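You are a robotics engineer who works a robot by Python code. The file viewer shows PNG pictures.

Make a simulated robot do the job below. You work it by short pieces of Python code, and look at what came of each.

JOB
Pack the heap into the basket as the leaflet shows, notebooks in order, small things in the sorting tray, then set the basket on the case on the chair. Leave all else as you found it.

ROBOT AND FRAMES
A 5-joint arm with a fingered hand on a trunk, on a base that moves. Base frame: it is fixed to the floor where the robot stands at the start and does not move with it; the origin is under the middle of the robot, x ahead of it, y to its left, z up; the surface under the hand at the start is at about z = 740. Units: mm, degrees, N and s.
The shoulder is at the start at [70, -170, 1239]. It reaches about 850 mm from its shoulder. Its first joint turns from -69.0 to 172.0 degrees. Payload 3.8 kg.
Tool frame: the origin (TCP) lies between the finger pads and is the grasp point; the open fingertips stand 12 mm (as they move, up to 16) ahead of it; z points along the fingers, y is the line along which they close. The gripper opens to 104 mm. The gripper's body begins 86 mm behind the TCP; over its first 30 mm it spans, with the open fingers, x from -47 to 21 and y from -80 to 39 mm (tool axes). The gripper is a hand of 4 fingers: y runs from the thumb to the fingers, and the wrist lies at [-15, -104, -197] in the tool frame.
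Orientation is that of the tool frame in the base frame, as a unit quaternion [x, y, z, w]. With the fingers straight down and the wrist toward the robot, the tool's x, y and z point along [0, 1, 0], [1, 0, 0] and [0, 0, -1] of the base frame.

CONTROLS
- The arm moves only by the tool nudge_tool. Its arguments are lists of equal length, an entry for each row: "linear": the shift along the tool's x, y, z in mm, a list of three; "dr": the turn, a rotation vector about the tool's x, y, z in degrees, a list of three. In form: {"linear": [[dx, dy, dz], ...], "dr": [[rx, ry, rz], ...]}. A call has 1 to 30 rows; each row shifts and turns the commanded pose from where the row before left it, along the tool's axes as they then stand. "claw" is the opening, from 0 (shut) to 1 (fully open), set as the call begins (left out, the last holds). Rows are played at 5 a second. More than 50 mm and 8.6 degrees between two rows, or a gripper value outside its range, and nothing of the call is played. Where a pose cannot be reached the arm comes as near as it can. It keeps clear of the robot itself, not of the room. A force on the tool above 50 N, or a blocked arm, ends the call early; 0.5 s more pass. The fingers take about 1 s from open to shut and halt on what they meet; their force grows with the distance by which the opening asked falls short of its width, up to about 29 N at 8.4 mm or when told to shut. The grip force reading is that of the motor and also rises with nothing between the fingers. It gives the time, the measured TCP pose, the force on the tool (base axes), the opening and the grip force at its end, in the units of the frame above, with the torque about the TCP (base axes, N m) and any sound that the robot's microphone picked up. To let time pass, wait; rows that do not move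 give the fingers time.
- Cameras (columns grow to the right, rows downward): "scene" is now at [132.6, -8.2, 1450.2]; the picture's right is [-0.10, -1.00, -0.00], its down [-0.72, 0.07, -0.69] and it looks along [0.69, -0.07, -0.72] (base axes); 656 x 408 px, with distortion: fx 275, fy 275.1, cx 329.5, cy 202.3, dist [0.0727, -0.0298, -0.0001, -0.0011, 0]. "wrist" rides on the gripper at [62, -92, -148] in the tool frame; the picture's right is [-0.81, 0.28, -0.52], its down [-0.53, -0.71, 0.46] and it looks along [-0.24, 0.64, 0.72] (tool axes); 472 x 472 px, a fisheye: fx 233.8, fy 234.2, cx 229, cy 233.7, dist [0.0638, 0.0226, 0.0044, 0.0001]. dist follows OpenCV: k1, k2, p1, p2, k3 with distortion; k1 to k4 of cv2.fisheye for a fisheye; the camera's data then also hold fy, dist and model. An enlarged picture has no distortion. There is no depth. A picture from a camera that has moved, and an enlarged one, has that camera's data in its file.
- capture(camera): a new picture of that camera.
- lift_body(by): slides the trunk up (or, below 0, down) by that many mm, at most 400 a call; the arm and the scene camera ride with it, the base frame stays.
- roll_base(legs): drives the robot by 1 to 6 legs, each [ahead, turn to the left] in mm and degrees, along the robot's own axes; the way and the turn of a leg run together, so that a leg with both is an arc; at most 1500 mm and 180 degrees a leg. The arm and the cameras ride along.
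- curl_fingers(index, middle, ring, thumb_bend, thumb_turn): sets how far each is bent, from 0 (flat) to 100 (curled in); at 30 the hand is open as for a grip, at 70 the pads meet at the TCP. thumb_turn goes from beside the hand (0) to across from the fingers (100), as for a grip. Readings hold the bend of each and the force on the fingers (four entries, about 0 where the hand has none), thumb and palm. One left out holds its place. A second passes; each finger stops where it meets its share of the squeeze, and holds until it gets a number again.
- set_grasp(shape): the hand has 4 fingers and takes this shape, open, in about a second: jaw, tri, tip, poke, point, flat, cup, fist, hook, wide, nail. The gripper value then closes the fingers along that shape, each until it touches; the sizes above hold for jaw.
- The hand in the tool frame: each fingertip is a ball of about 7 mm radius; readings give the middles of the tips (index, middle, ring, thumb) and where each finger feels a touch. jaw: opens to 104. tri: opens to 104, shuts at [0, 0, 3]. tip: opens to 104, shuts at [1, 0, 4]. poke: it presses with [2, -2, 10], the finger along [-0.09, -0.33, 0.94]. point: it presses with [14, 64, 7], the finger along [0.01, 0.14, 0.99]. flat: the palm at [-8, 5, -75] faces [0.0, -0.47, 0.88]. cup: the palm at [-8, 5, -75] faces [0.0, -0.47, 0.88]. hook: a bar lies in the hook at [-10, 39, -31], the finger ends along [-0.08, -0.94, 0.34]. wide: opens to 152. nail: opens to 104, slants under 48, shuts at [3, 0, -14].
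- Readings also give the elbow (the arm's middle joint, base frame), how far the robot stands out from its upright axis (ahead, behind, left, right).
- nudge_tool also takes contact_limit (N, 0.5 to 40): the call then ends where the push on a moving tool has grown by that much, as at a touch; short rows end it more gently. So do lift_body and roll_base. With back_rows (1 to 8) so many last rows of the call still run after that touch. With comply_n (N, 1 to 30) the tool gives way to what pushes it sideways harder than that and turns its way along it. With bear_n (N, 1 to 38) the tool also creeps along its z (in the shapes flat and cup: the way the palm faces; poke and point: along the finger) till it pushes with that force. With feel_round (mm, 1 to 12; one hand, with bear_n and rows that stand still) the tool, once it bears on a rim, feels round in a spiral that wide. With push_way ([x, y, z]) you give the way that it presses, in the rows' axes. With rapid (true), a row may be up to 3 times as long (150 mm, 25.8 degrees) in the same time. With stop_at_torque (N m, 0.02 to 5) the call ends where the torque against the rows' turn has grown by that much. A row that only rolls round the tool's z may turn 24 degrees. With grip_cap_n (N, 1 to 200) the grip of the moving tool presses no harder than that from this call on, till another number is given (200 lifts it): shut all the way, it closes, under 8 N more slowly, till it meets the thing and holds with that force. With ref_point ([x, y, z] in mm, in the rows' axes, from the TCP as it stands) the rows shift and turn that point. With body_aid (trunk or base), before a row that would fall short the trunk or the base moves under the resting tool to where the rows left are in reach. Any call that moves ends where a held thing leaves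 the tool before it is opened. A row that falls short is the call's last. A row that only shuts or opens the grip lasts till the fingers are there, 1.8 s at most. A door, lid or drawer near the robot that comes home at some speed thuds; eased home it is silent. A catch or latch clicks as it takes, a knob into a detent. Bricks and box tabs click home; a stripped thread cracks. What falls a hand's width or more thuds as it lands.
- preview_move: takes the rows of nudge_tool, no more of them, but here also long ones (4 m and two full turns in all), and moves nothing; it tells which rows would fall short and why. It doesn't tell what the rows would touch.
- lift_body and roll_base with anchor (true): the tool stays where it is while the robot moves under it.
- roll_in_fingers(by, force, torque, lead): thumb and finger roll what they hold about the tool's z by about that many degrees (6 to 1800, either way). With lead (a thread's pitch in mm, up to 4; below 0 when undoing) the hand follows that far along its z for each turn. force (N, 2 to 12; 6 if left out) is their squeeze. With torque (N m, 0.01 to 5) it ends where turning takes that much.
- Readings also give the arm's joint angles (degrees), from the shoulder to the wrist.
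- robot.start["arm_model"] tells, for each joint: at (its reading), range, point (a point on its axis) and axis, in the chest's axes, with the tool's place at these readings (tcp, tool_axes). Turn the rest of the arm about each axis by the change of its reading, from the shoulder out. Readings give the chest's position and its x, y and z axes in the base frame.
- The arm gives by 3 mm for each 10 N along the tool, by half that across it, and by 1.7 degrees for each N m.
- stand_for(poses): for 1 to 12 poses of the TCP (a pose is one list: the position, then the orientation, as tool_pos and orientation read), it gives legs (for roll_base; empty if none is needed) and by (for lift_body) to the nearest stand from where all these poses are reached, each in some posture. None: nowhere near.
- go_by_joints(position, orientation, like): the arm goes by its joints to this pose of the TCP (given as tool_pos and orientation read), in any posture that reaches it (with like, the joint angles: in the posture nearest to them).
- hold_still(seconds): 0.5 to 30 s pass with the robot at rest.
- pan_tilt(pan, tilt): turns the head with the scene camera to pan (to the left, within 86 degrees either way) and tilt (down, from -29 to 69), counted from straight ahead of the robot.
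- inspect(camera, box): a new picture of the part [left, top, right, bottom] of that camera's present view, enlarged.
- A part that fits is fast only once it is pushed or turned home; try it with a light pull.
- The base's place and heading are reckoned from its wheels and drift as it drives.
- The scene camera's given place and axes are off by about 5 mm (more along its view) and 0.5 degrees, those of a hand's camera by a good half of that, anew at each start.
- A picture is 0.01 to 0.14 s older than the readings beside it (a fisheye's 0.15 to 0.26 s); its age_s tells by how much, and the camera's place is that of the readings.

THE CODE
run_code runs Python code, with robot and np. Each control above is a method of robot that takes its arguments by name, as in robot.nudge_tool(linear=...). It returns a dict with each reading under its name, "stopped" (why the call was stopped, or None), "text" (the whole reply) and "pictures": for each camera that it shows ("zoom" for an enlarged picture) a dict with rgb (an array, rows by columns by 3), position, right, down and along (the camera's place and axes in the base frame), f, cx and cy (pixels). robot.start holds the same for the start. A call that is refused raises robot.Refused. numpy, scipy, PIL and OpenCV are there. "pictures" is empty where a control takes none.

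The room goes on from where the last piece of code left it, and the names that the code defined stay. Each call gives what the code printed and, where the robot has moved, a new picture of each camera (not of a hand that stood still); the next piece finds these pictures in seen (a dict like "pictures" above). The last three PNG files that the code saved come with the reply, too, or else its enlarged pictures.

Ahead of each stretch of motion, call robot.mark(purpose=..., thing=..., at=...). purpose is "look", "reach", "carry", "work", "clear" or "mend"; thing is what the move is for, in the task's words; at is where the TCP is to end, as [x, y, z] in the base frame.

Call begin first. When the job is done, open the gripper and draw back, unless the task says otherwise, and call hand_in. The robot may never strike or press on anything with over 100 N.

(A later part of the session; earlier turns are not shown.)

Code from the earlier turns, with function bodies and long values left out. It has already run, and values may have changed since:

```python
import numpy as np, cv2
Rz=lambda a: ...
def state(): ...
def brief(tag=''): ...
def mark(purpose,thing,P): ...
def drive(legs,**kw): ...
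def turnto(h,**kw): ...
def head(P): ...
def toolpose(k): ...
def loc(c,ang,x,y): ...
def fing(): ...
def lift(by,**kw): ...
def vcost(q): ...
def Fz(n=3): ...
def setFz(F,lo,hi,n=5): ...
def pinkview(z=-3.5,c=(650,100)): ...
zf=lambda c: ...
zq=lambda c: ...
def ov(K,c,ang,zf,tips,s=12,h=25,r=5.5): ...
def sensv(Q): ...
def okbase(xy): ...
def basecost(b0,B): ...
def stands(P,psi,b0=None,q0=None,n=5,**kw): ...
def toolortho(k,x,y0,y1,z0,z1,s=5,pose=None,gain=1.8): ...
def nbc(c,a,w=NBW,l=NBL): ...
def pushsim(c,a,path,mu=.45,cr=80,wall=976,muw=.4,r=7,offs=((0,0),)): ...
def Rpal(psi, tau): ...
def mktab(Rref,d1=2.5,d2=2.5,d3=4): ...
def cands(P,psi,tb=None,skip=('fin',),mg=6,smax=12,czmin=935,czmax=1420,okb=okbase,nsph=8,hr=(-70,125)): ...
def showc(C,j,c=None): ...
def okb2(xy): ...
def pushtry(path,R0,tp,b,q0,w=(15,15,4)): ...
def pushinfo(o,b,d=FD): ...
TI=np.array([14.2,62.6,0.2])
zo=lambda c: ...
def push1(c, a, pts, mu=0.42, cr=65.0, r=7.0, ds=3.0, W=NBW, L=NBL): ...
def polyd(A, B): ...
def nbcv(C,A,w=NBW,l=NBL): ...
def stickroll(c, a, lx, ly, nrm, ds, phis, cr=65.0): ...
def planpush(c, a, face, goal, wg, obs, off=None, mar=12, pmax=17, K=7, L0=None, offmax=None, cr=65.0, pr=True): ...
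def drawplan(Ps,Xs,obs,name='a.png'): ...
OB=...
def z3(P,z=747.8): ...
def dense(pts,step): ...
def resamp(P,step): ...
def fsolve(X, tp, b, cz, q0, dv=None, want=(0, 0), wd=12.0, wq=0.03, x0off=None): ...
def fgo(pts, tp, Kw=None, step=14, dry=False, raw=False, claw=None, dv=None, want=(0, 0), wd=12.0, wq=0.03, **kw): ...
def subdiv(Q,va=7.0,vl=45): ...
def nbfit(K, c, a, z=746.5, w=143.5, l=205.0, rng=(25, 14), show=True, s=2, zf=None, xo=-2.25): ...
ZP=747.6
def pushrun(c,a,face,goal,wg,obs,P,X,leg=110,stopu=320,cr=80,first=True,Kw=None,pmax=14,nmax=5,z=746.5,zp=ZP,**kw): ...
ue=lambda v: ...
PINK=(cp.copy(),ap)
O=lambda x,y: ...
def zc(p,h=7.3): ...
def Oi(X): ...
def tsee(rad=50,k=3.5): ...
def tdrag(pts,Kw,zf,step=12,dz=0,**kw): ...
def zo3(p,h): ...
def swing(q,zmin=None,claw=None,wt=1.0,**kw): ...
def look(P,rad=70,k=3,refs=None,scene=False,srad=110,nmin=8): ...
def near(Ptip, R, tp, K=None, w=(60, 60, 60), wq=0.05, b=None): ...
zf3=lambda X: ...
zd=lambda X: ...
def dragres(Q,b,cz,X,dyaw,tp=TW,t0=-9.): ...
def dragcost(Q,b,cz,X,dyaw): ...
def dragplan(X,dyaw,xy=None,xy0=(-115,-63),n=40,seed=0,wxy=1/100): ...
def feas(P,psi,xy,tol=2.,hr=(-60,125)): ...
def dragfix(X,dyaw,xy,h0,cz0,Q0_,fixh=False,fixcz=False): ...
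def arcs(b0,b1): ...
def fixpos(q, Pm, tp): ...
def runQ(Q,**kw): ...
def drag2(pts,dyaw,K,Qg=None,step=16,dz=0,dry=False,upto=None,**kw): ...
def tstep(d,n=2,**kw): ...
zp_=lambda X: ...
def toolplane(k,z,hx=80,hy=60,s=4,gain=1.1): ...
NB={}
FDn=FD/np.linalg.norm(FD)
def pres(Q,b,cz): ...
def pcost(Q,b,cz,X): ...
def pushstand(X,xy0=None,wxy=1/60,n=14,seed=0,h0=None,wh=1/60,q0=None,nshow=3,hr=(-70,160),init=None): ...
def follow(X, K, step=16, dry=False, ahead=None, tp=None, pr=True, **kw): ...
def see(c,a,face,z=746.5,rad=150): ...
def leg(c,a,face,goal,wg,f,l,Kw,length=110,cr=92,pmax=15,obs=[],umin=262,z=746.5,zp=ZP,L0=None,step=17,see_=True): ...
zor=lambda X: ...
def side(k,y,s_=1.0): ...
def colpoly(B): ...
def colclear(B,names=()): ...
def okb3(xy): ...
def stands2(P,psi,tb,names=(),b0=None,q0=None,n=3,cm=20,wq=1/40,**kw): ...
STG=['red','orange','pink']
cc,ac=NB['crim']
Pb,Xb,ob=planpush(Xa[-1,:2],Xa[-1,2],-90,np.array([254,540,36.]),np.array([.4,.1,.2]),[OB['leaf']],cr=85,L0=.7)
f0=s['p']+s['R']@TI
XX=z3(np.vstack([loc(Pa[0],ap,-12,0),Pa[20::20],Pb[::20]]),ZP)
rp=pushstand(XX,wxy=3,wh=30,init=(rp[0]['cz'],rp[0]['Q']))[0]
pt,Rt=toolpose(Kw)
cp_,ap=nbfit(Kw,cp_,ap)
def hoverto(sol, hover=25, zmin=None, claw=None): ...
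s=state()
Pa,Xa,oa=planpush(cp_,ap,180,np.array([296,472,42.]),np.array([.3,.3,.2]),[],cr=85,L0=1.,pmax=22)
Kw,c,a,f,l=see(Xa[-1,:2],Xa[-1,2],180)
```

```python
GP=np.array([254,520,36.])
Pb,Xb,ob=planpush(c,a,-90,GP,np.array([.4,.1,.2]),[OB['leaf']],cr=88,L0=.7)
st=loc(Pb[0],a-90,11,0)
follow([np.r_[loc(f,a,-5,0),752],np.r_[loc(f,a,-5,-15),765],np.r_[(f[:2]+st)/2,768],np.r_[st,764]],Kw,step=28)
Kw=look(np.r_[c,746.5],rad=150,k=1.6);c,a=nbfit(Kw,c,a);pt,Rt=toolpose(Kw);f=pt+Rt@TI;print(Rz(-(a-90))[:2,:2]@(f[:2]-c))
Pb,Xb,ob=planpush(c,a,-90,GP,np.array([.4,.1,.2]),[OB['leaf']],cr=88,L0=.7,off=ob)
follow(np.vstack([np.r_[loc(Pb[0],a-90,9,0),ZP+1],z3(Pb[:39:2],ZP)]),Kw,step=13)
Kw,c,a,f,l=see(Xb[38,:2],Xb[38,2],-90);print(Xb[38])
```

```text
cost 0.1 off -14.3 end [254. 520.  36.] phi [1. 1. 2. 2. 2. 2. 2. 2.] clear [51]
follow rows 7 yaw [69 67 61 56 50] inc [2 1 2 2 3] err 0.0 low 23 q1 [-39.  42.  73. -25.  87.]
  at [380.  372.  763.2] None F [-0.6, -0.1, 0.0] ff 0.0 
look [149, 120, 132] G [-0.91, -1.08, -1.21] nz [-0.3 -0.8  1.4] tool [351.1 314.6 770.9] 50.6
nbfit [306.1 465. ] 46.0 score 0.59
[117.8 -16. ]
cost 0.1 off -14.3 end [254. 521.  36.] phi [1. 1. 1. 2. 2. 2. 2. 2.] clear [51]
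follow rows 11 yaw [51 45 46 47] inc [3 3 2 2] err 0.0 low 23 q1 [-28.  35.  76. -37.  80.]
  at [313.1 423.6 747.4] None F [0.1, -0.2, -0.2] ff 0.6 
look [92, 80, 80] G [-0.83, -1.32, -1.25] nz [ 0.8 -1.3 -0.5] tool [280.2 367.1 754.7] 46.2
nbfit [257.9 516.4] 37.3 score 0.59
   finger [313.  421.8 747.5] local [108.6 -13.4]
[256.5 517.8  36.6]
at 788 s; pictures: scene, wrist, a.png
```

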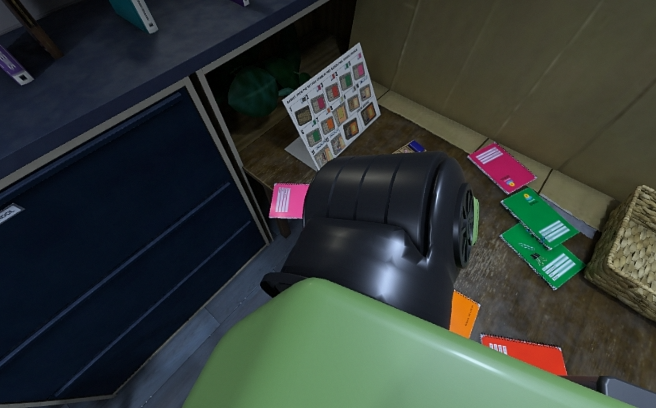

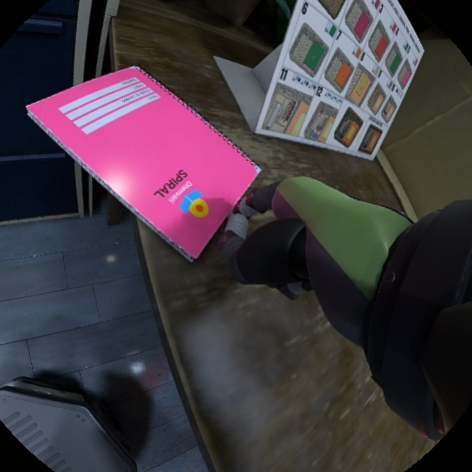

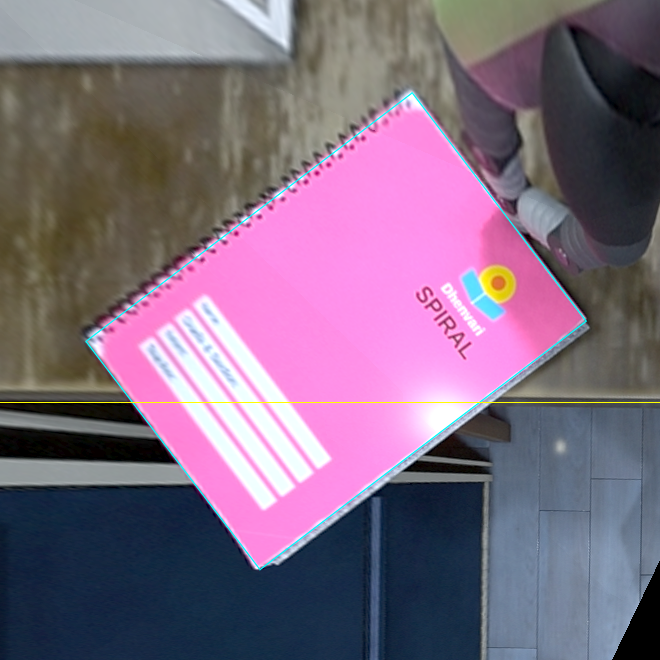

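```python
NB['pink']=(c,a);OB['pink']=nbc(c,a)
P1,X1,o1=planpush(cc,ac,0,np.array([645,96,-21.]),np.array([.2,.2,.4]),[],cr=95,L0=2.3)
print(np.round(P1[::10]).tolist(),np.round(X1[::10]).tolist())
GC=np.array([252,250,-138.])
P2,X2,o2=planpush(X1[-1,:2],X1[-1,2],90,GC,np.array([.3,.08,.3]),[OB['orange'],OB['pink'],OB['gB'],OB['gA']],cr=92,L0=5.2,pmax=20,mar=18)
print(np.round(P2[::5]).tolist(),np.round(X2[::5]).tolist())
drawplan([P1,P2],[X1,X2],[OB[k] for k in('orange','gA','gB','pink','tray','red')])
r1=pushstand(z3(P1[::14],ZP+1),xy0=(20,150),wxy=1/60,h0=70,n=8,nshow=2)
r2=pushstand(z3(P2[::8],ZP),xy0=(-20,150),wxy=1/60,h0=70,n=8,nshow=2)
```

```text
cost 0.7 off 0.8 end [645.  96. -21.] phi [0. 0. 0. 0. 0. 0. 0. 0.] clear []
[[937.0, -17.0], [883.0, 5.0], [829.0, 26.0], [775.0, 47.0], [721.0, 68.0]] [[862.0, 13.0, -22.0], [808.0, 34.0, -21.0], [754.0, 55.0, -21.0], [699.0, 75.0, -21.0], [645.0, 96.0, -21.0]]
cost 213.7 off -56.0 end [ 293.  272. -161.] phi [ 20.  17.  -8. -19. -20. -20. -20. -14.] clear [2, 20, 15, 5]
[[737.0, 178.0], [746.0, 46.0], [676.0, -44.0], [602.0, -42.0], [539.0, -17.0], [479.0, 17.0], [425.0, 59.0], [375.0, 107.0], [276.0, 150.0]] [[645.0, 96.0, -21.0], [623.0, 37.0, -59.0], [566.0, 12.0, -90.0], [507.0, 36.0, -102.0], [455.0, 73.0, -110.0], [408.0, 118.0, -118.0], [368.0, 168.0, -125.0], [334.0, 223.0, -133.0], [293.0, 272.0, -161.0]]
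c2.3 b [ 60. 134.  36.] cz1152 q0 [ 44.  35.  41. -66.  52.] q1 [  24.   31.   85. -103.   69.] yaw [-35 -44 -45] inc [6 1 1] r 675 err 0.0
c2.5 b [ 60. 133.  43.] cz1200 q0 [ 40.  40.  32. -58.  63.] q1 [  28.   33.   65. -103.   96.] yaw [-41 -59 -72] inc [8 1 2] r 694 err 0.0
c6.9 b [-63. 149.  60.] cz1368 q0 [ 18.  36.  28. -32.  68.] q1 [-56.  29.  98.  -4.  25.] yaw [-15 -13  17  41  57  64] inc [ 9 15  6  1  4  8] r 330 err 0.1
c9.8 b [-70. 109.  66.] cz1340 q0 [  8.  40.  40. -38.  80.] q1 [ -26.   11.  114. -105.  134.] yaw [-15 -16 -15 -23 -36 -67] inc [13 16  8  4  2 11] r 322 err 0.0
at 788 s; pictures: a.png
```

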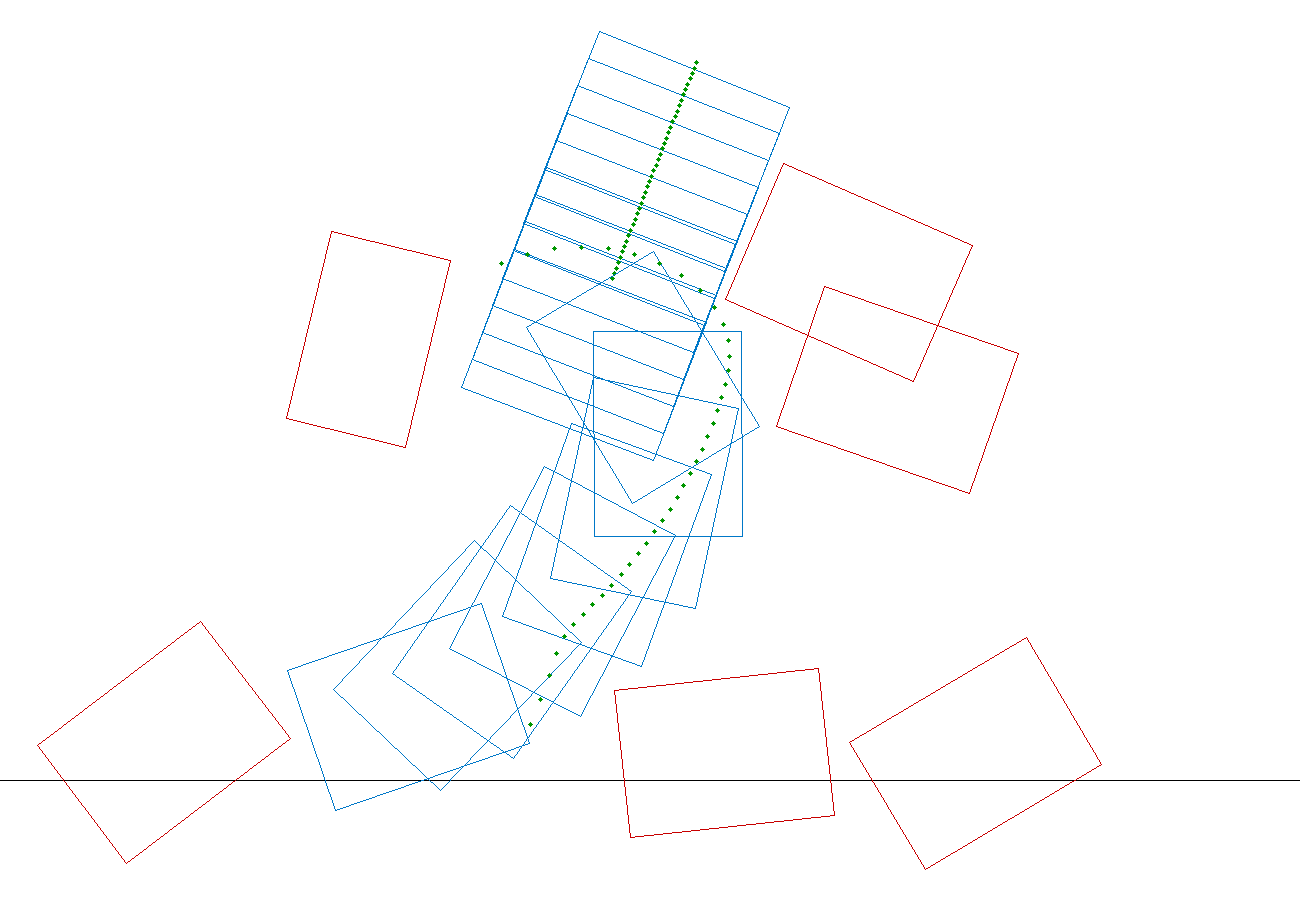

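```python
P1,X1,o1=planpush(cc,ac,0,np.array([620,105,-21.]),np.array([.2,.2,.4]),[],cr=95,L0=2.6)
st=loc(P1[0],ac,9,0);XX=np.vstack([np.r_[st,752],z3(P1[13::13],ZP+1)])
r1=pushstand(XX,xy0=(48,138),wxy=1,h0=48,wh=1/10,init=(1230,np.linspace([40,40,32,-58,63],[20,33,70,-90,85],len(XX))))[0]
s=state();f0=s['p']+s['R']@TI
mark('reach','crimson notebook',np.r_[st,752])
follow([np.r_[loc(f0,a-90,5,0),752],np.r_[loc(f0,a-90,8,0),775]],Kw,step=25);lift(35)
legs=arcs(state()['b'],r1['b']);print(colclear(r1['b'],STG))
```

```text
cost 0.8 off 0.9 end [620. 105. -21.] phi [0. 0. 0. 0. 0. 0. 0. 0.] clear []
c3.8 b [ 48. 138.  40.] cz1172 q0 [ 44.  39.  32. -55.  53.] q1 [   5.   32.  106. -104.   77.] yaw [-34 -48 -49 -37] inc [10  2  3  4] r 597 err 0.0
follow rows 4 yaw [46 49] inc [2 3] err 0.0 low 23 q1 [-33.  39.  83. -39.  83.]
  at [318.2 418.3 774.5] None F [0.2, -0.4, 0.0] ff 0.0 
arcs [-77.3 -51.3 264.8 -16.2] [-0.  0. -0.]
[75.1]
at 790 s; pictures: scene, wrist
```

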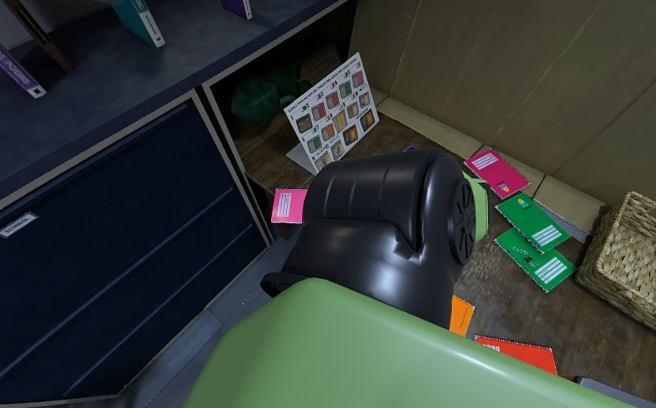

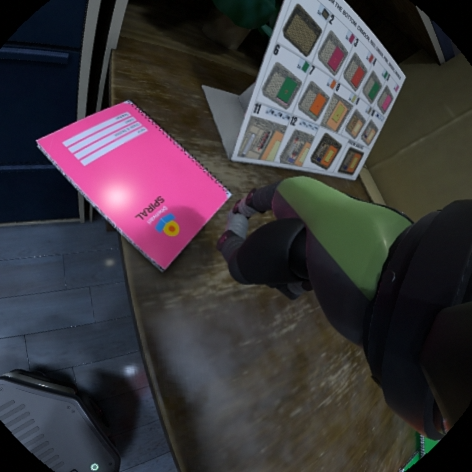

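```python
s=state();d=r1['b'][:2]-s['b'][:2];A=np.degrees(np.arctan2(d[1],d[0]));dh=2*(r1['b'][2]-A)
drive([[0,A-dh/2-s['b'][2]],[np.hypot(*d),dh]]);brief()
head([650,50,745]);Kw,Ks=look([560,-20,745],rad=170,k=1.6,scene=True,srad=260)
r1=pushstand(XX,wxy=3,wh=30,init=(r1['cz'],r1['Q']))[0]
swing(r1['Q'][0],zmin=815);lift(r1['cz']+38-state()['cz']);brief()
Kw=look([860,20,748],rad=150,k=1.6);pt,Rt=toolpose(Kw);f=pt+Rt@TI;print(f,Rt@FDn)
cc,ac=nbfit(Kw,cc,ac,z=750);print(Rz(-ac)[:2,:2]@(f[:2]-cc))
```

```text
stop: None p [ 516.9 -119.3  815.5] yaw -19.8 z [-5.2  1. ] b [ 50.6 136.3  38.5] cz 1455.0 q [-33.5  38.9  82.7 -38.9  83. ] F [0.8, 0.7, 0.2] w 0.1 gf 0.1 
look [45, 22, 0, 32, 0, 0] G [1.78, -0.82, 0.12] nz [ 0.5 -0.  -0.3] tool [ 521.2 -106.6  815.7] -18.5
c3.5 b [ 48. 135.  40.] cz1172 q0 [ 44.  39.  32. -55.  53.] q1 [   5.   32.  107. -104.   76.] yaw [-34 -47 -48 -37] inc [10  2  3  4] r 597 err 0.0
rows 13 z 816..1033 tilt max 5 clear (38, 'wall', 12)
 stop: None p [885.4   2.9 788.3] yaw -34.3 z [2.9 2.4] b [ 47.8 136.4  39.9] cz 1211.1 q [ 43.6  38.9  32.2 -54.9  53.1] F [0.3, -0.5, -0.6] w 0.1 gf 0.0 
look [5, 0, 0] G [1.62, -0.16, 0.15] nz [-0.2  0.7  0.4] tool [886.3   4.8 788.6] -34.3
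[946.  -18.7 790.7] [ 0.2 -0.  -1. ]
nbfit [864.6  12. ] -22.0 score 0.61
[87.   2.1]
at 803 s; pictures: scene, wrist, a.png
```

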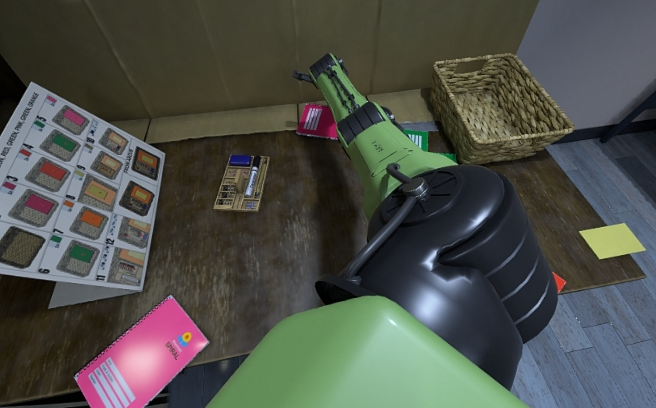

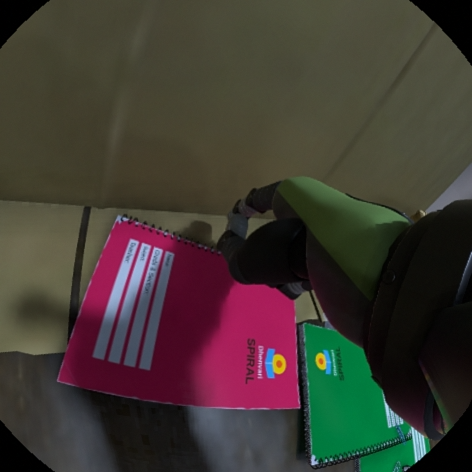

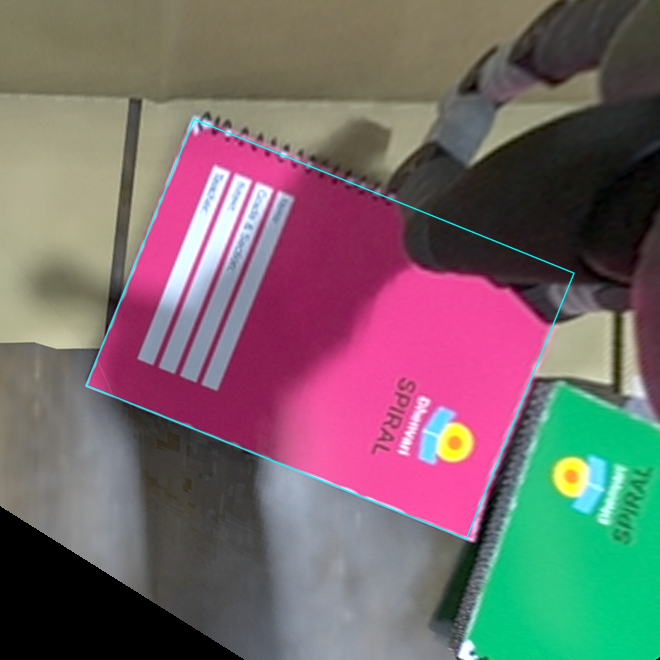

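```python
s=state();lift(752.2-((s['p']+s['R']@TI)[2]+f[2])/2,contact_limit=3);brief();fing()
Kw=look([860,20,748],rad=130,k=1.6);pt,Rt=toolpose(Kw);f=pt+Rt@TI;print(f)
mark('work','crimson notebook',[650,100,750])
dirn=np.array([np.cos(np.radians(159.3)),np.sin(np.radians(159.3))])
X=np.array([np.r_[f[:2]+dirn*d_,752.0] for d_ in (10,40,80,110)])
follow(X,Kw,step=12,contact_limit=6,ahead=z3(P1[26::13],ZP))
Kw,c,a,f,l=see(cc+dirn*105,ac,0,z=749)
```

```text
stop: None p [885.5   3.9 749.7] yaw -34.4 z [2.9 2.5] b [ 47.4 136.7  39.9] cz 1173.3 q [ 43.7  38.9  32.1 -54.8  53.1] F [0.3, 0.1, 0.5] w 0.1 gf 0.0 
  ff [0.0, 0.1, 0.0, 0.0, 0.0, 0.0] touch None tips [14.1, 63.5, -0.4] [18.6, 30.8, -26.9]
look [0, 0, 0] G [1.5, -0.07, 0.16] nz [-0.2  0.2 -0.2] tool [886.4   4.6 749.6] -34.2
[946.1 -18.8 751.5]
follow rows 11 yaw [-34 -42 -48 -51] inc [10  2  1  2] err 0.0 low 17 q1 [ 32.  35.  63. -90.  73.]
  at [841.2  18.9 751.2] None F [0.4, 0.9, 0.3] ff 0.3 
look [20, 17, 0] G [1.59, -1.45, 0.27] nz [ 0.3 -0.6 -0.2] tool [792.9  58.6 757.7] -50.7
nbfit [765.2  45.4] -16.7 score 0.57
   finger [843.2  19.5 750.2] local [82.2 -2.4]
at 810 s; pictures: scene, wrist, a.png
```

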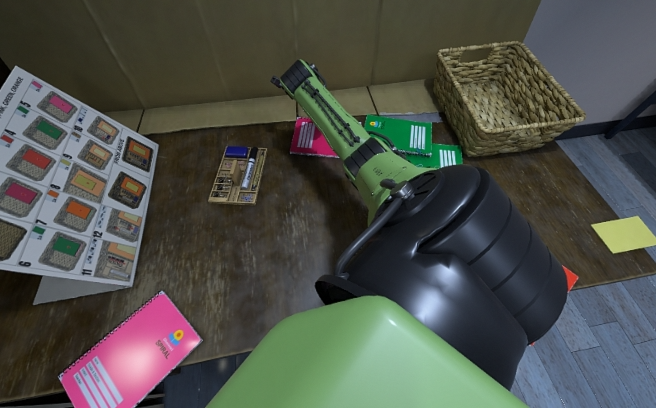

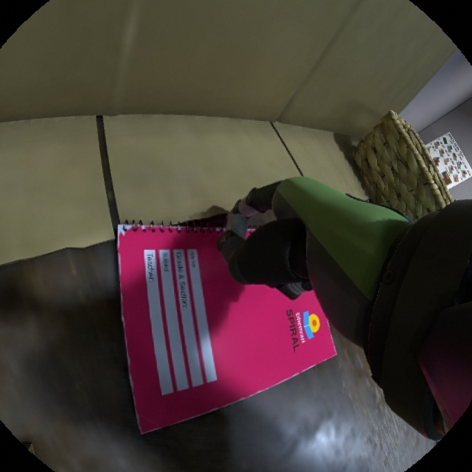

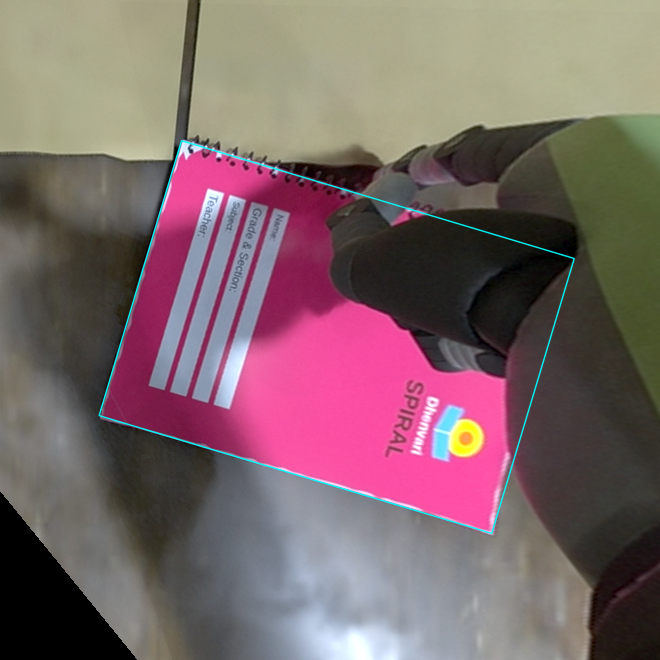

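```python
P1,X1,o1=planpush(c,a,0,np.array([622,104,-18.]),np.array([.2,.2,.4]),[OB['gA']],cr=95,L0=1.5,off=-12,mar=10)
print(np.round(P1[::10]).tolist(),np.round(X1[::10]).tolist())
zz=np.interp(np.arange(41),[0,2,5,40],[751.5,751,ZP,ZP])
follow(np.c_[P1,zz][1:],Kw,step=16)
Kw,c,a,f,l=see(X1[-1,:2],X1[-1,2],0);print(X1[-1])
```

```text
cost 3.2 off -12.0 end [622. 106. -19.] phi [-16. -15. -14. -11.  -8.  -5.  -1.   2.] clear [3]
[[839.0, 11.0], [807.0, 33.0], [772.0, 51.0], [734.0, 63.0], [694.0, 69.0]] [[765.0, 45.0, -17.0], [732.0, 66.0, -15.0], [696.0, 83.0, -14.0], [659.0, 96.0, -15.0], [622.0, 106.0, -19.0]]
follow rows 12 yaw [-51 -54 -51 -44 -37] inc [2 2 2 4 5] err 0.0 low 22 q1 [   3.   33.  108. -103.   78.]
  at [692.9  68.8 747.7] None F [0.1, -0.1, -0.5] ff 0.6 
look [79, 27, 29] G [1.53, -2.12, 0.3] nz [-0.1 -0.9  0.3] tool [636.   95.3 751.2] -37.1
nbfit [618.5 101.2] -22.0 score 0.67
   finger [694.4  68.9 747.4] local [82.5 -1.5]
[621.5 106.2 -18.6]
at 813 s; pictures: scene, wrist, a.png
```

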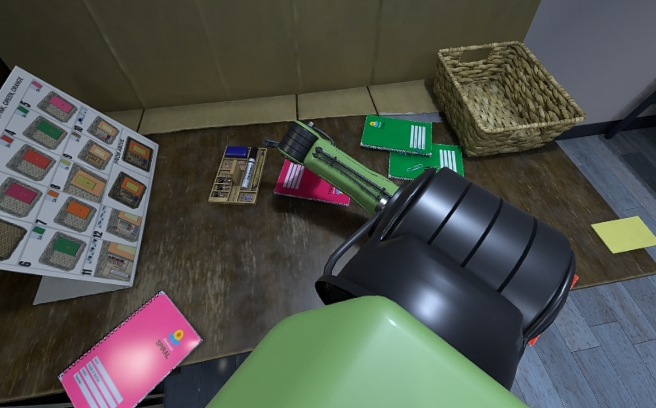

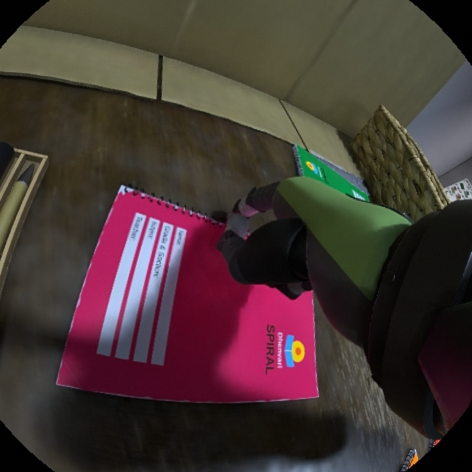

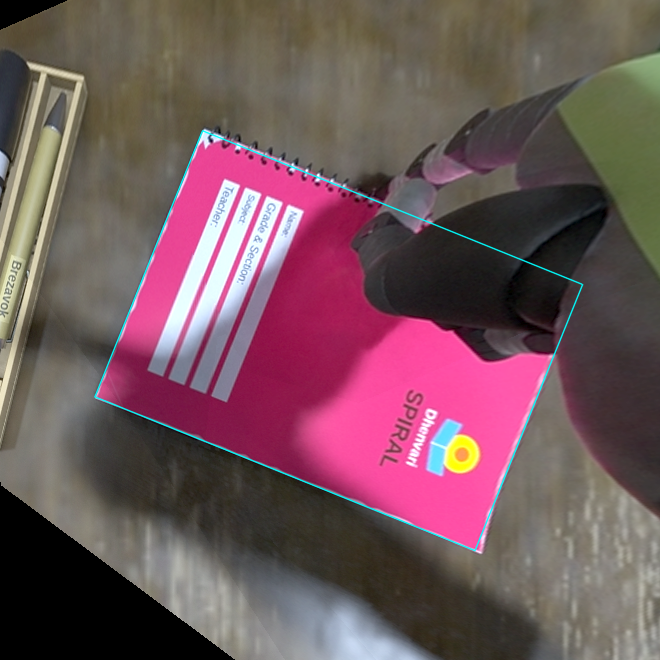

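```python
P2,X2,o2=planpush(c,a,90,np.array([470,30,-122.]),np.array([.03,.03,.4]),[OB['gB'],OB['gA']],cr=92,L0=2.0,off=-56,pmax=16,mar=20)
print(np.round(P2[::8]).tolist(),np.round(X2[::8]).tolist())
P3,X3_,o3=planpush(X2[-1,:2],X2[-1,2],90,GC,np.array([.3,.08,.3]),[OB['orange'],OB['pink']],cr=92,L0=3.2,pmax=14,mar=22)
print(np.round(P3[::8]).tolist(),np.round(X3_[::8]).tolist())
drawplan([P2,P3],[X2,X3_],[OB[k] for k in('orange','gA','gB','pink','tray','red')])
s=state()
ra=pushstand(z3(P2[::10],ZP),wxy=3,wh=30,n=5,nshow=2)
rb=pushstand(z3(np.vstack([P2[::13],P3[10::10]]),ZP),wxy=1/50,wh=1/30,n=8,nshow=3)
```

```text
cost 1.4 off -56.0 end [ 441.   30. -121.] phi [11. 11. 10.  7.  2. -1.  2.  6.] clear [20, 34]
[[712.0, 182.0], [719.0, 99.0], [693.0, 23.0], [642.0, -29.0], [579.0, -59.0], [505.0, -75.0]] [[619.0, 101.0, -22.0], [602.0, 60.0, -45.0], [570.0, 30.0, -66.0], [528.0, 17.0, -84.0], [483.0, 18.0, -102.0], [441.0, 30.0, -121.0]]
cost 889.2 off -47.3 end [ 316.  284. -172.] phi [-14. -14. -14. -14. -14. -14. -14.  -6.] clear [-17, 10]
[[509.0, -67.0], [457.0, -33.0], [411.0, 9.0], [371.0, 57.0], [338.0, 111.0], [284.0, 169.0]] [[441.0, 30.0, -121.0], [403.0, 74.0, -130.0], [373.0, 122.0, -138.0], [350.0, 175.0, -146.0], [334.0, 230.0, -155.0], [316.0, 284.0, -172.0]]
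c1.5 b [ 47. 135.  40.] cz1292 q0 [ 10.  20.  83. -77.  57.] q1 [-31.  33. 115. -95. 114.] yaw [-16 -33 -48 -56 -60] inc [4 1 3 5 3] r 445 err 0.1
c21.5 b [ 47. 135.  40.] cz1243 q0 [ -4.  27.  98. -59.  46.] q1 [-66.  82.  76.  43.  19.] yaw [  5  12  34  71 105] inc [14 21 14 12 14] r 555 err 0.4
c7.5 b [-38. 146.  73.] cz1419 q0 [  1.  38.  27. -24.  86.] q1 [-53.  24.  84.   4.  12.] yaw [-12 -11   9  31  53  66  73  81] inc [ 9 11  5  3  1  2  4  9] r 330 err 0.0
c8.1 b [-51. 178.  62.] cz1411 q0 [ 16.  35.  20. -28.  74.] q1 [-52.  24.  86.   3.  21.] yaw [-20 -20  -1  15  32  47  55  64] inc [ 6 11  8  2  4  2  1  8] r 329 err 0.0
c12.2 b [-81. 179.  48.] cz1305 q0 [ 25.  30.  46. -60.  66.] q1 [-56.  36. 113. -18.  32.] yaw [-28 -41 -43 -31 -21  -7  19  53] inc [ 3  8 14 11  4  3  4 10] r 345 err 0.0
at 813 s; pictures: a.png
```

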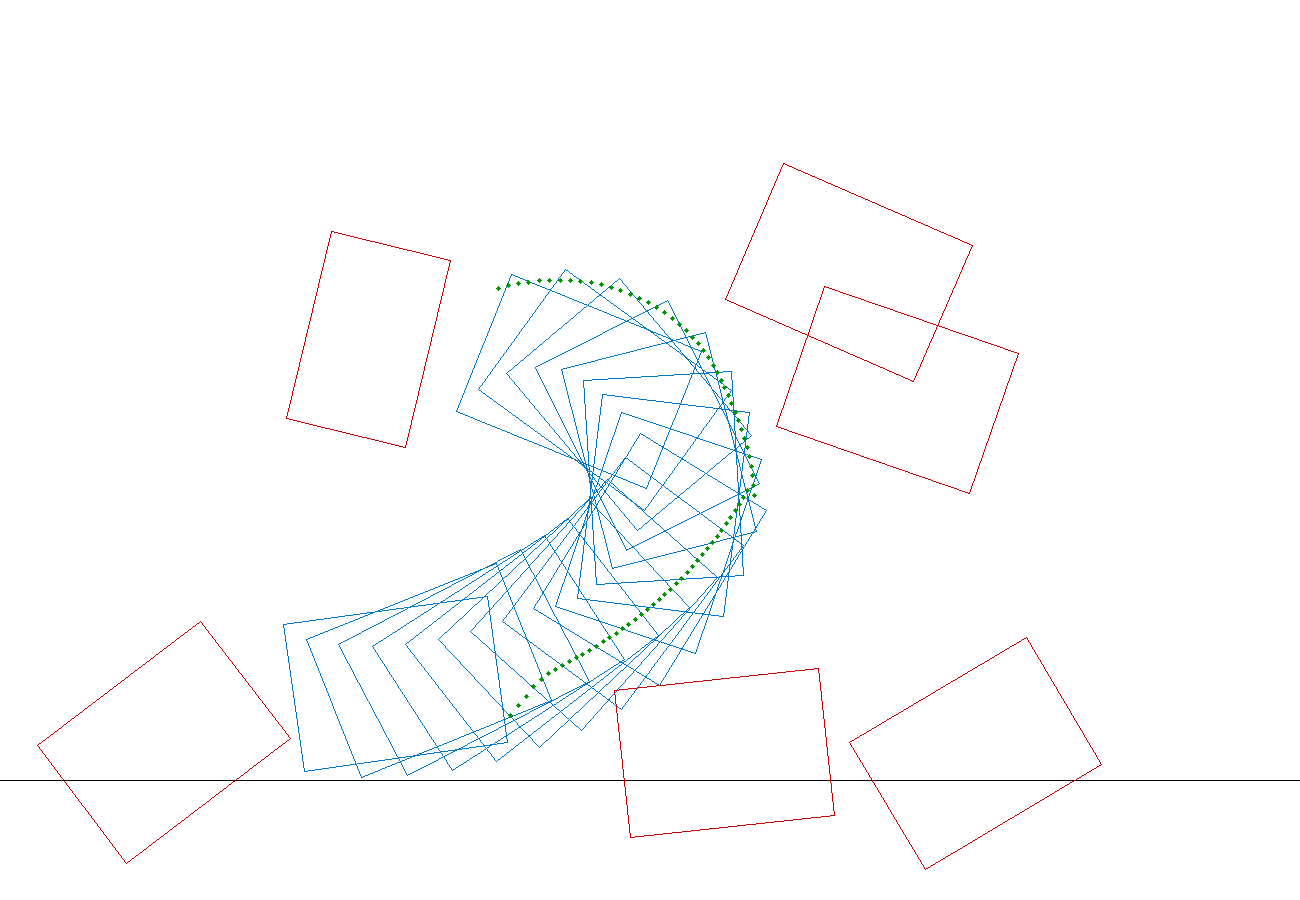

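```python
P2,X2,o2=planpush(c,a,90,np.array([492,22,-133.]),np.array([.2,.1,.4]),[OB['gB'],OB['gA']],cr=92,L0=1.8,off=-54,pmax=22,mar=14)
print(np.round(P2[::8]).tolist(),np.round(X2[::8]).tolist())
P3,X3_,o3=planpush(X2[-1,:2],X2[-1,2],90,np.array([252,262,-130.]),np.array([.3,.05,.2]),[OB['orange'],OB['pink']],cr=92,L0=3.4,pmax=14,mar=18,off=0)
print(np.round(P3[::8]).tolist(),np.round(X3_[::8]).tolist())
drawplan([P2,P3],[X2,X3_],[OB[k] for k in('orange','gA','gB','pink','tray','red')])
rb=pushstand(z3(np.vstack([P2[::13],P3[0::13]]),ZP),wxy=1/50,wh=1/30,n=1,init=(1411,np.linspace([16,35,20,-28,74],[-52,24,86,3,21],8)),xy0=(-40,150),h0=65)
```

```text
cost 17.8 off -54.0 end [ 484.   25. -122.] phi [21. 21. 21. 21. 20. 13. -4.  6.] clear [11, 17]
[[710.0, 182.0], [726.0, 104.0], [711.0, 26.0], [667.0, -39.0], [612.0, -65.0], [549.0, -78.0]] [[619.0, 101.0, -22.0], [611.0, 64.0, -45.0], [589.0, 33.0, -67.0], [557.0, 13.0, -89.0], [520.0, 15.0, -105.0], [484.0, 25.0, -122.0]]
cost 1098.7 off 0.0 end [ 217.  215. -109.] phi [ 14.  14.   1. -14. -14. -10.  -0.  -7.] clear [-7, 106]
[[577.0, -32.0], [503.0, -23.0], [464.0, 32.0], [430.0, 98.0], [375.0, 138.0], [321.0, 179.0]] [[484.0, 25.0, -122.0], [422.0, 52.0, -133.0], [378.0, 100.0, -129.0], [333.0, 149.0, -118.0], [275.0, 182.0, -114.0], [217.0, 215.0, -109.0]]
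c4.3 b [-30. 158.  67.] cz1413 q0 [  8.  35.  33. -40.  87.] q1 [-51.  26.  87.  -4.  32.] yaw [-25 -20  -5  12  18  40  53  60] inc [ 6 11  7  1  2  3  1  5] r 341 err 0.0
at 813 s; pictures: a.png
```

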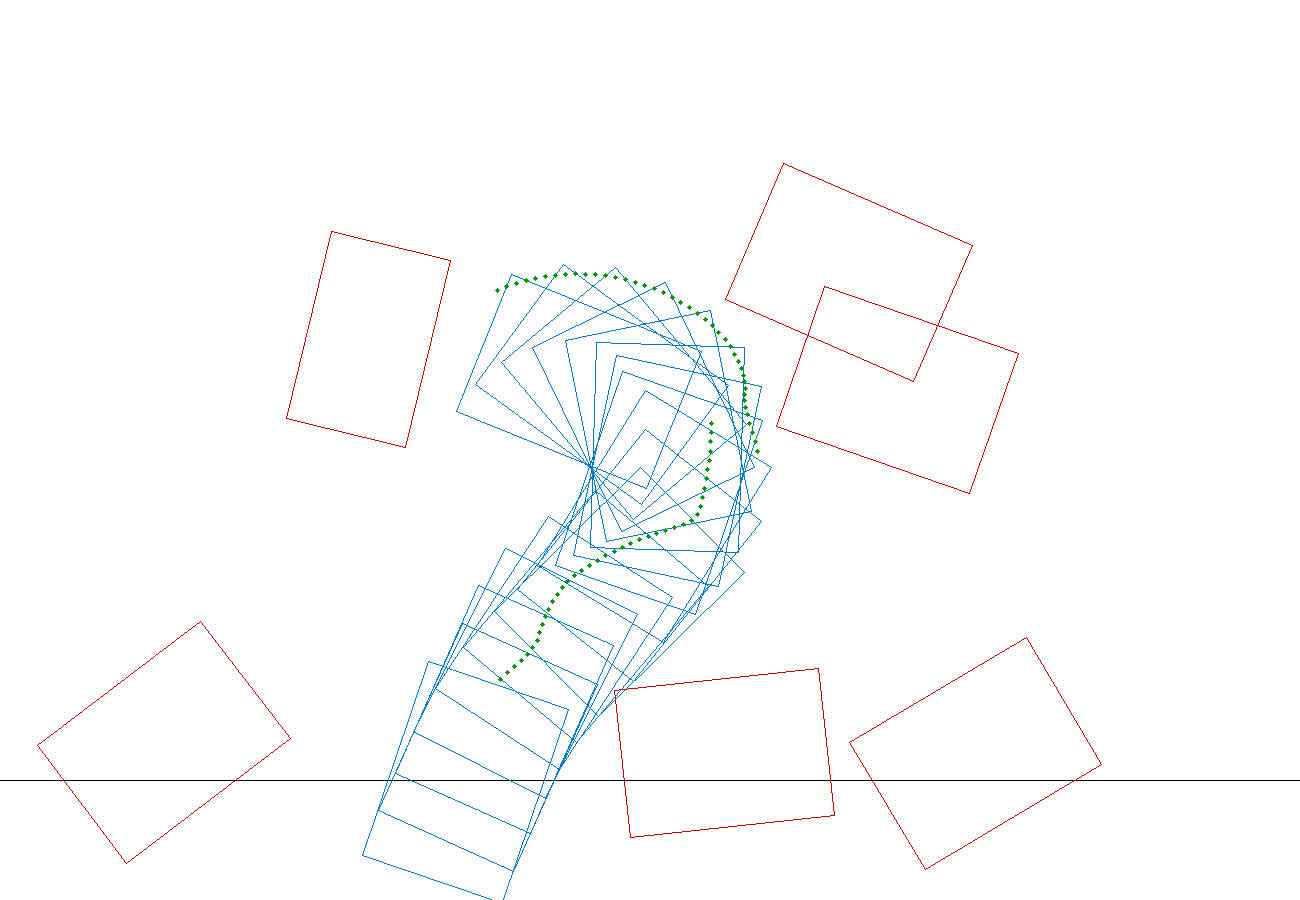

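```python
Pa,Xa,oa=planpush(c,a,0,np.array([566,122,-57.]),np.array([.1,.1,.4]),[OB['tray']],cr=92,L0=.6,off=-84,pmax=18,mar=18)
print(np.round(Pa[::10]).tolist(),np.round(Xa[::10]).tolist())
P2,X2,o2=planpush(Xa[-1,:2],Xa[-1,2],90,np.array([410,115,-128.]),np.array([.1,.1,.4]),[],cr=92,L0=1.6,off=-52,pmax=15)
print(np.round(P2[::8]).tolist(),np.round(X2[::8]).tolist())
P3,X3_,o3=planpush(X2[-1,:2],X2[-1,2],90,np.array([252,255,-138.]),np.array([.3,.05,.2]),[],cr=92,L0=2.1,pmax=14)
print(np.round(P3[::8]).tolist(),np.round(X3_[::8]).tolist())
drawplan([Pa,P2,P3],[Xa,X2,X3_],[OB[k] for k in('orange','gA','gB','pink','tray','red')])
XX=z3(np.vstack([P2[::13],P3[13::13]]),ZP)
rb=pushstand(XX,wxy=1/50,wh=1/30,n=1,init=(1411,np.linspace([6,35,40,-38,84],[-52,24,86,3,21],len(XX))),xy0=(-40,150),h0=65)[0]
```

```text
cost 1.2 off -84.0 end [573. 123. -57.] phi [13. 13. 14. 14. 14. 14. 14. 14.] clear [17]
[[662.0, -7.0], [633.0, -9.0], [603.0, -8.0], [574.0, -1.0], [547.0, 9.0]] [[619.0, 101.0, -22.0], [606.0, 104.0, -31.0], [594.0, 109.0, -39.0], [583.0, 115.0, -48.0], [573.0, 123.0, -57.0]]
cost 0.5 off -52.0 end [ 410.  115. -128.] phi [4. 4. 5. 5. 5. 5. 5. 5.] clear []
[[693.0, 140.0], [663.0, 93.0], [623.0, 53.0], [575.0, 24.0], [520.0, 9.0], [464.0, 7.0]] [[573.0, 123.0, -57.0], [543.0, 105.0, -71.0], [510.0, 95.0, -85.0], [475.0, 93.0, -99.0], [441.0, 100.0, -114.0], [410.0, 115.0, -128.0]]
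cost 0.6 off -5.1 end [ 252.  254. -138.] phi [0. 0. 1. 1. 1. 1. 2. 2.] clear []
[[493.0, 44.0], [458.0, 68.0], [423.0, 92.0], [389.0, 117.0], [355.0, 143.0], [322.0, 170.0]] [[410.0, 115.0, -128.0], [377.0, 141.0, -129.0], [344.0, 168.0, -131.0], [313.0, 196.0, -133.0], [282.0, 225.0, -136.0], [252.0, 254.0, -138.0]]
c3.6 b [-50. 173.  59.] cz1420 q0 [  9.  34.  30. -31.  72.] q1 [-47.  25.  87.  -7.  29.] yaw [-17  -6  11  28  39  47  53] inc [6 8 5 2 2 3 5] r 355 err 0.0
at 813 s; pictures: a.png
```

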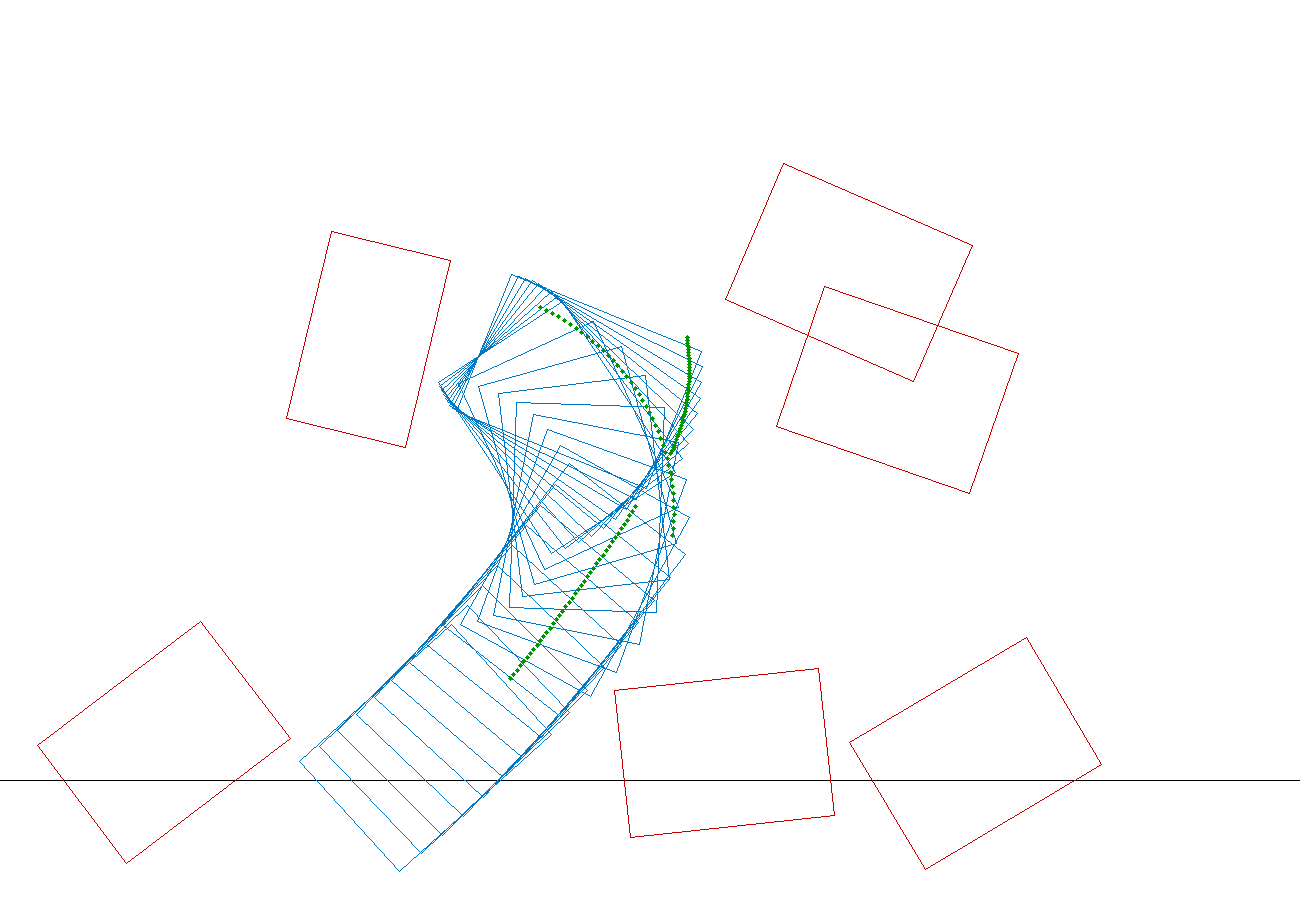

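```python
n=38
X=z3(np.vstack([loc(f,a,5,-6),loc(Pa[0],a,6,8),loc(Pa[0],a,2,0),Pa[2:n+1:2]]),ZP)
follow(X,Kw,step=20,dry=True)
follow(X,Kw,step=20,pr=False)
Kw,c,a,f,l=see(Xa[n,:2],Xa[n,2],0);print(Xa[n])
```

```text
follow rows 12 yaw [-37 -42 -45 -42 -39 -37] inc [ 5  8 11 11 10  7] err 0.0 low 18 q1 [ -29.   41.  135. -104.   98.]
  at [550.8   5.5 747.5] None F [0.5, -0.3, -0.4] ff 0.4 
look [83, 23, 20] G [1.67, -1.75, 0.28] nz [ 0.5  0.5 -0.1] tool [492.1  32.5 749. ] -36.3
nbfit [562.9 127. ] -48.6 score 0.75
   finger [550.9   6.9 747.2] local [ 82.2 -88.4]
[574.5 121.3 -55. ]
at 816 s; pictures: scene, wrist, a.png
```

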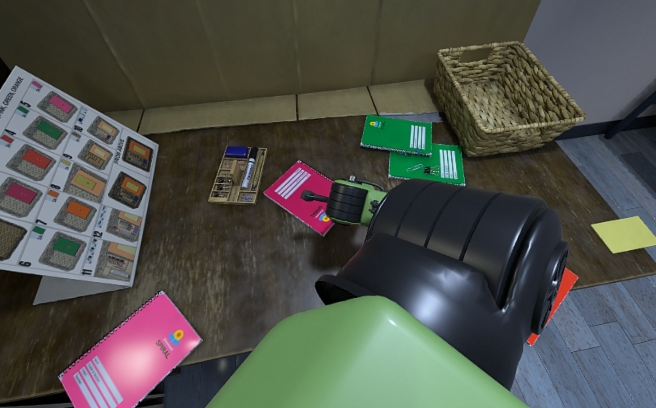

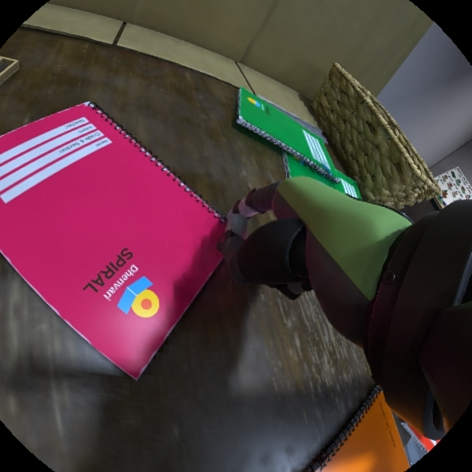

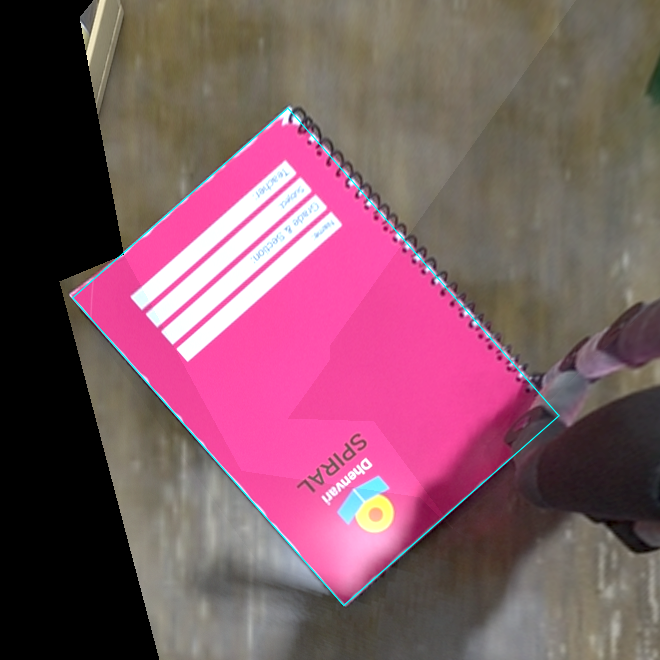

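```python
P2,X2,o2=planpush(c,a,90,np.array([395,112,-130.]),np.array([.1,.1,.4]),[],cr=101,L0=1.8,off=-56,pmax=20)
print(np.round(P2[::8]).tolist(),np.round(X2[::8]).tolist(),np.round(polyd(nbcv(X2[::4,:2],X2[::4,2]),OB['orange'])))
P3,X3_,o3=planpush(X2[-1,:2],X2[-1,2],90,np.array([252,255,-140.]),np.array([.3,.05,.2]),[],cr=95,L0=2.1,pmax=14)
print(np.round(polyd(nbcv(X3_[::4,:2],X3_[::4,2]),OB['orange'])))
st=loc(P2[0],a+90,10,0)
XX=z3(np.vstack([st,P2[13::13],P3[13::13]]),ZP)
rb=pushstand(XX,wxy=1/15,wh=1/30,n=1,init=(rb['cz'],rb['Q']),xy0=(-45,130),h0=62)[0]
legs=arcs(state()['b'],rb['b'])
```

```text
cost 1.4 off -56.0 end [ 389.  108. -130.] phi [16. 16. 16. 15. 13.  8.  2. -3.] clear []
[[682.0, 157.0], [658.0, 88.0], [614.0, 30.0], [554.0, -8.0], [491.0, -18.0], [438.0, -5.0]] [[563.0, 127.0, -49.0], [536.0, 97.0, -67.0], [500.0, 77.0, -86.0], [460.0, 72.0, -103.0], [421.0, 83.0, -118.0], [389.0, 108.0, -130.0]] [132. 126. 118. 106.  86.  56.  29.   6.  -5.   3.  10.]
cost 0.5 off -10.6 end [ 252.  253. -140.] phi [-1. -1. -1. -1. -1. -2. -2. -2.] clear []
[10. 10. 11. 11. 10.  9.  8. 16. 32. 49. 66.]
c3.6 b [-45. 131.  68.] cz1416 q0 [ -1.  36.  39. -31.  82.] q1 [-50.  26.  87.  -6.  31.] yaw [-11   3  19  39  49  56  61] inc [8 7 2 5 1 1 4] r 347 err 0.0
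arcs [-281.   -10.5  212.4   38.1] [ 0. -0.  0.]
at 816 s; pictures: none, as the robot has not moved
```

```python
Pa,Xa,oa=planpush(c,a,180,np.array([588,80,-76.]),np.array([.05,.05,.4]),[],cr=101,L0=.6,off=-78,pmax=14)
print(np.round(Pa[::10]).tolist(),np.round(Xa[::10]).tolist())
P2,X2,o2=planpush(Xa[-1,:2],Xa[-1,2],90,np.array([252,258,-142.]),np.array([.3,.1,.2]),[],cr=98,L0=4,pmax=16)
print(np.round(P2[::8]).tolist(),np.round(X2[::8]).tolist(),np.round(polyd(nbcv(X2[::4,:2],X2[::4,2]),OB['orange'])),np.round(polyd(nbcv(X2[::4,:2],X2[::4,2]),OB['pink'])))
st=loc(Pa[0],a+180,9,0)
XX=z3(np.vstack([st,Pa[-1],P2[0::10]]),ZP)
rb=pushstand(XX,wxy=1/5,wh=1/10,n=1,init=(rb['cz'],rb['Q']),xy0=(-22,45),h0=68)[0]
legs=arcs(state()['b'],rb['b'])
```

```text
cost 0.1 off -78.0 end [592.  75. -76.] phi [2. 2. 2. 2. 2. 2. 1. 1.] clear []
[[568.0, 239.0], [591.0, 226.0], [612.0, 211.0], [631.0, 193.0], [648.0, 173.0]] [[563.0, 127.0, -49.0], [573.0, 115.0, -55.0], [581.0, 103.0, -62.0], [587.0, 89.0, -69.0], [592.0, 75.0, -76.0]]
cost 2.3 off -37.4 end [ 252.  257. -142.] phi [-0. -2. -4. -6. -7. -8. -8. -8.] clear []
[[708.0, 66.0], [617.0, 26.0], [523.0, 21.0], [436.0, 45.0], [358.0, 89.0], [289.0, 147.0]] [[592.0, 75.0, -76.0], [510.0, 69.0, -93.0], [430.0, 90.0, -108.0], [359.0, 132.0, -120.0], [300.0, 189.0, -131.0], [252.0, 257.0, -142.0]] [174. 137.  87.  41.  -1.   0.   9.  13.  13.  33.  71.] [343. 315. 284. 250. 215. 178. 142. 104.  68.  32.  14.]
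c6.3 b [-23.  45.  83.] cz1413 q0 [-25.  36.  73. -37.  83.] q1 [-52.  24.  85.   4.  15.] yaw [19 15  8 40 65 80 89] inc [4 7 9 1 2 4 9] r 328 err 0.0
arcs [-97.7  17.3 -18.3  25.6] [ 0. -0. -0.]
at 816 s; pictures: none, as the robot has not moved
```

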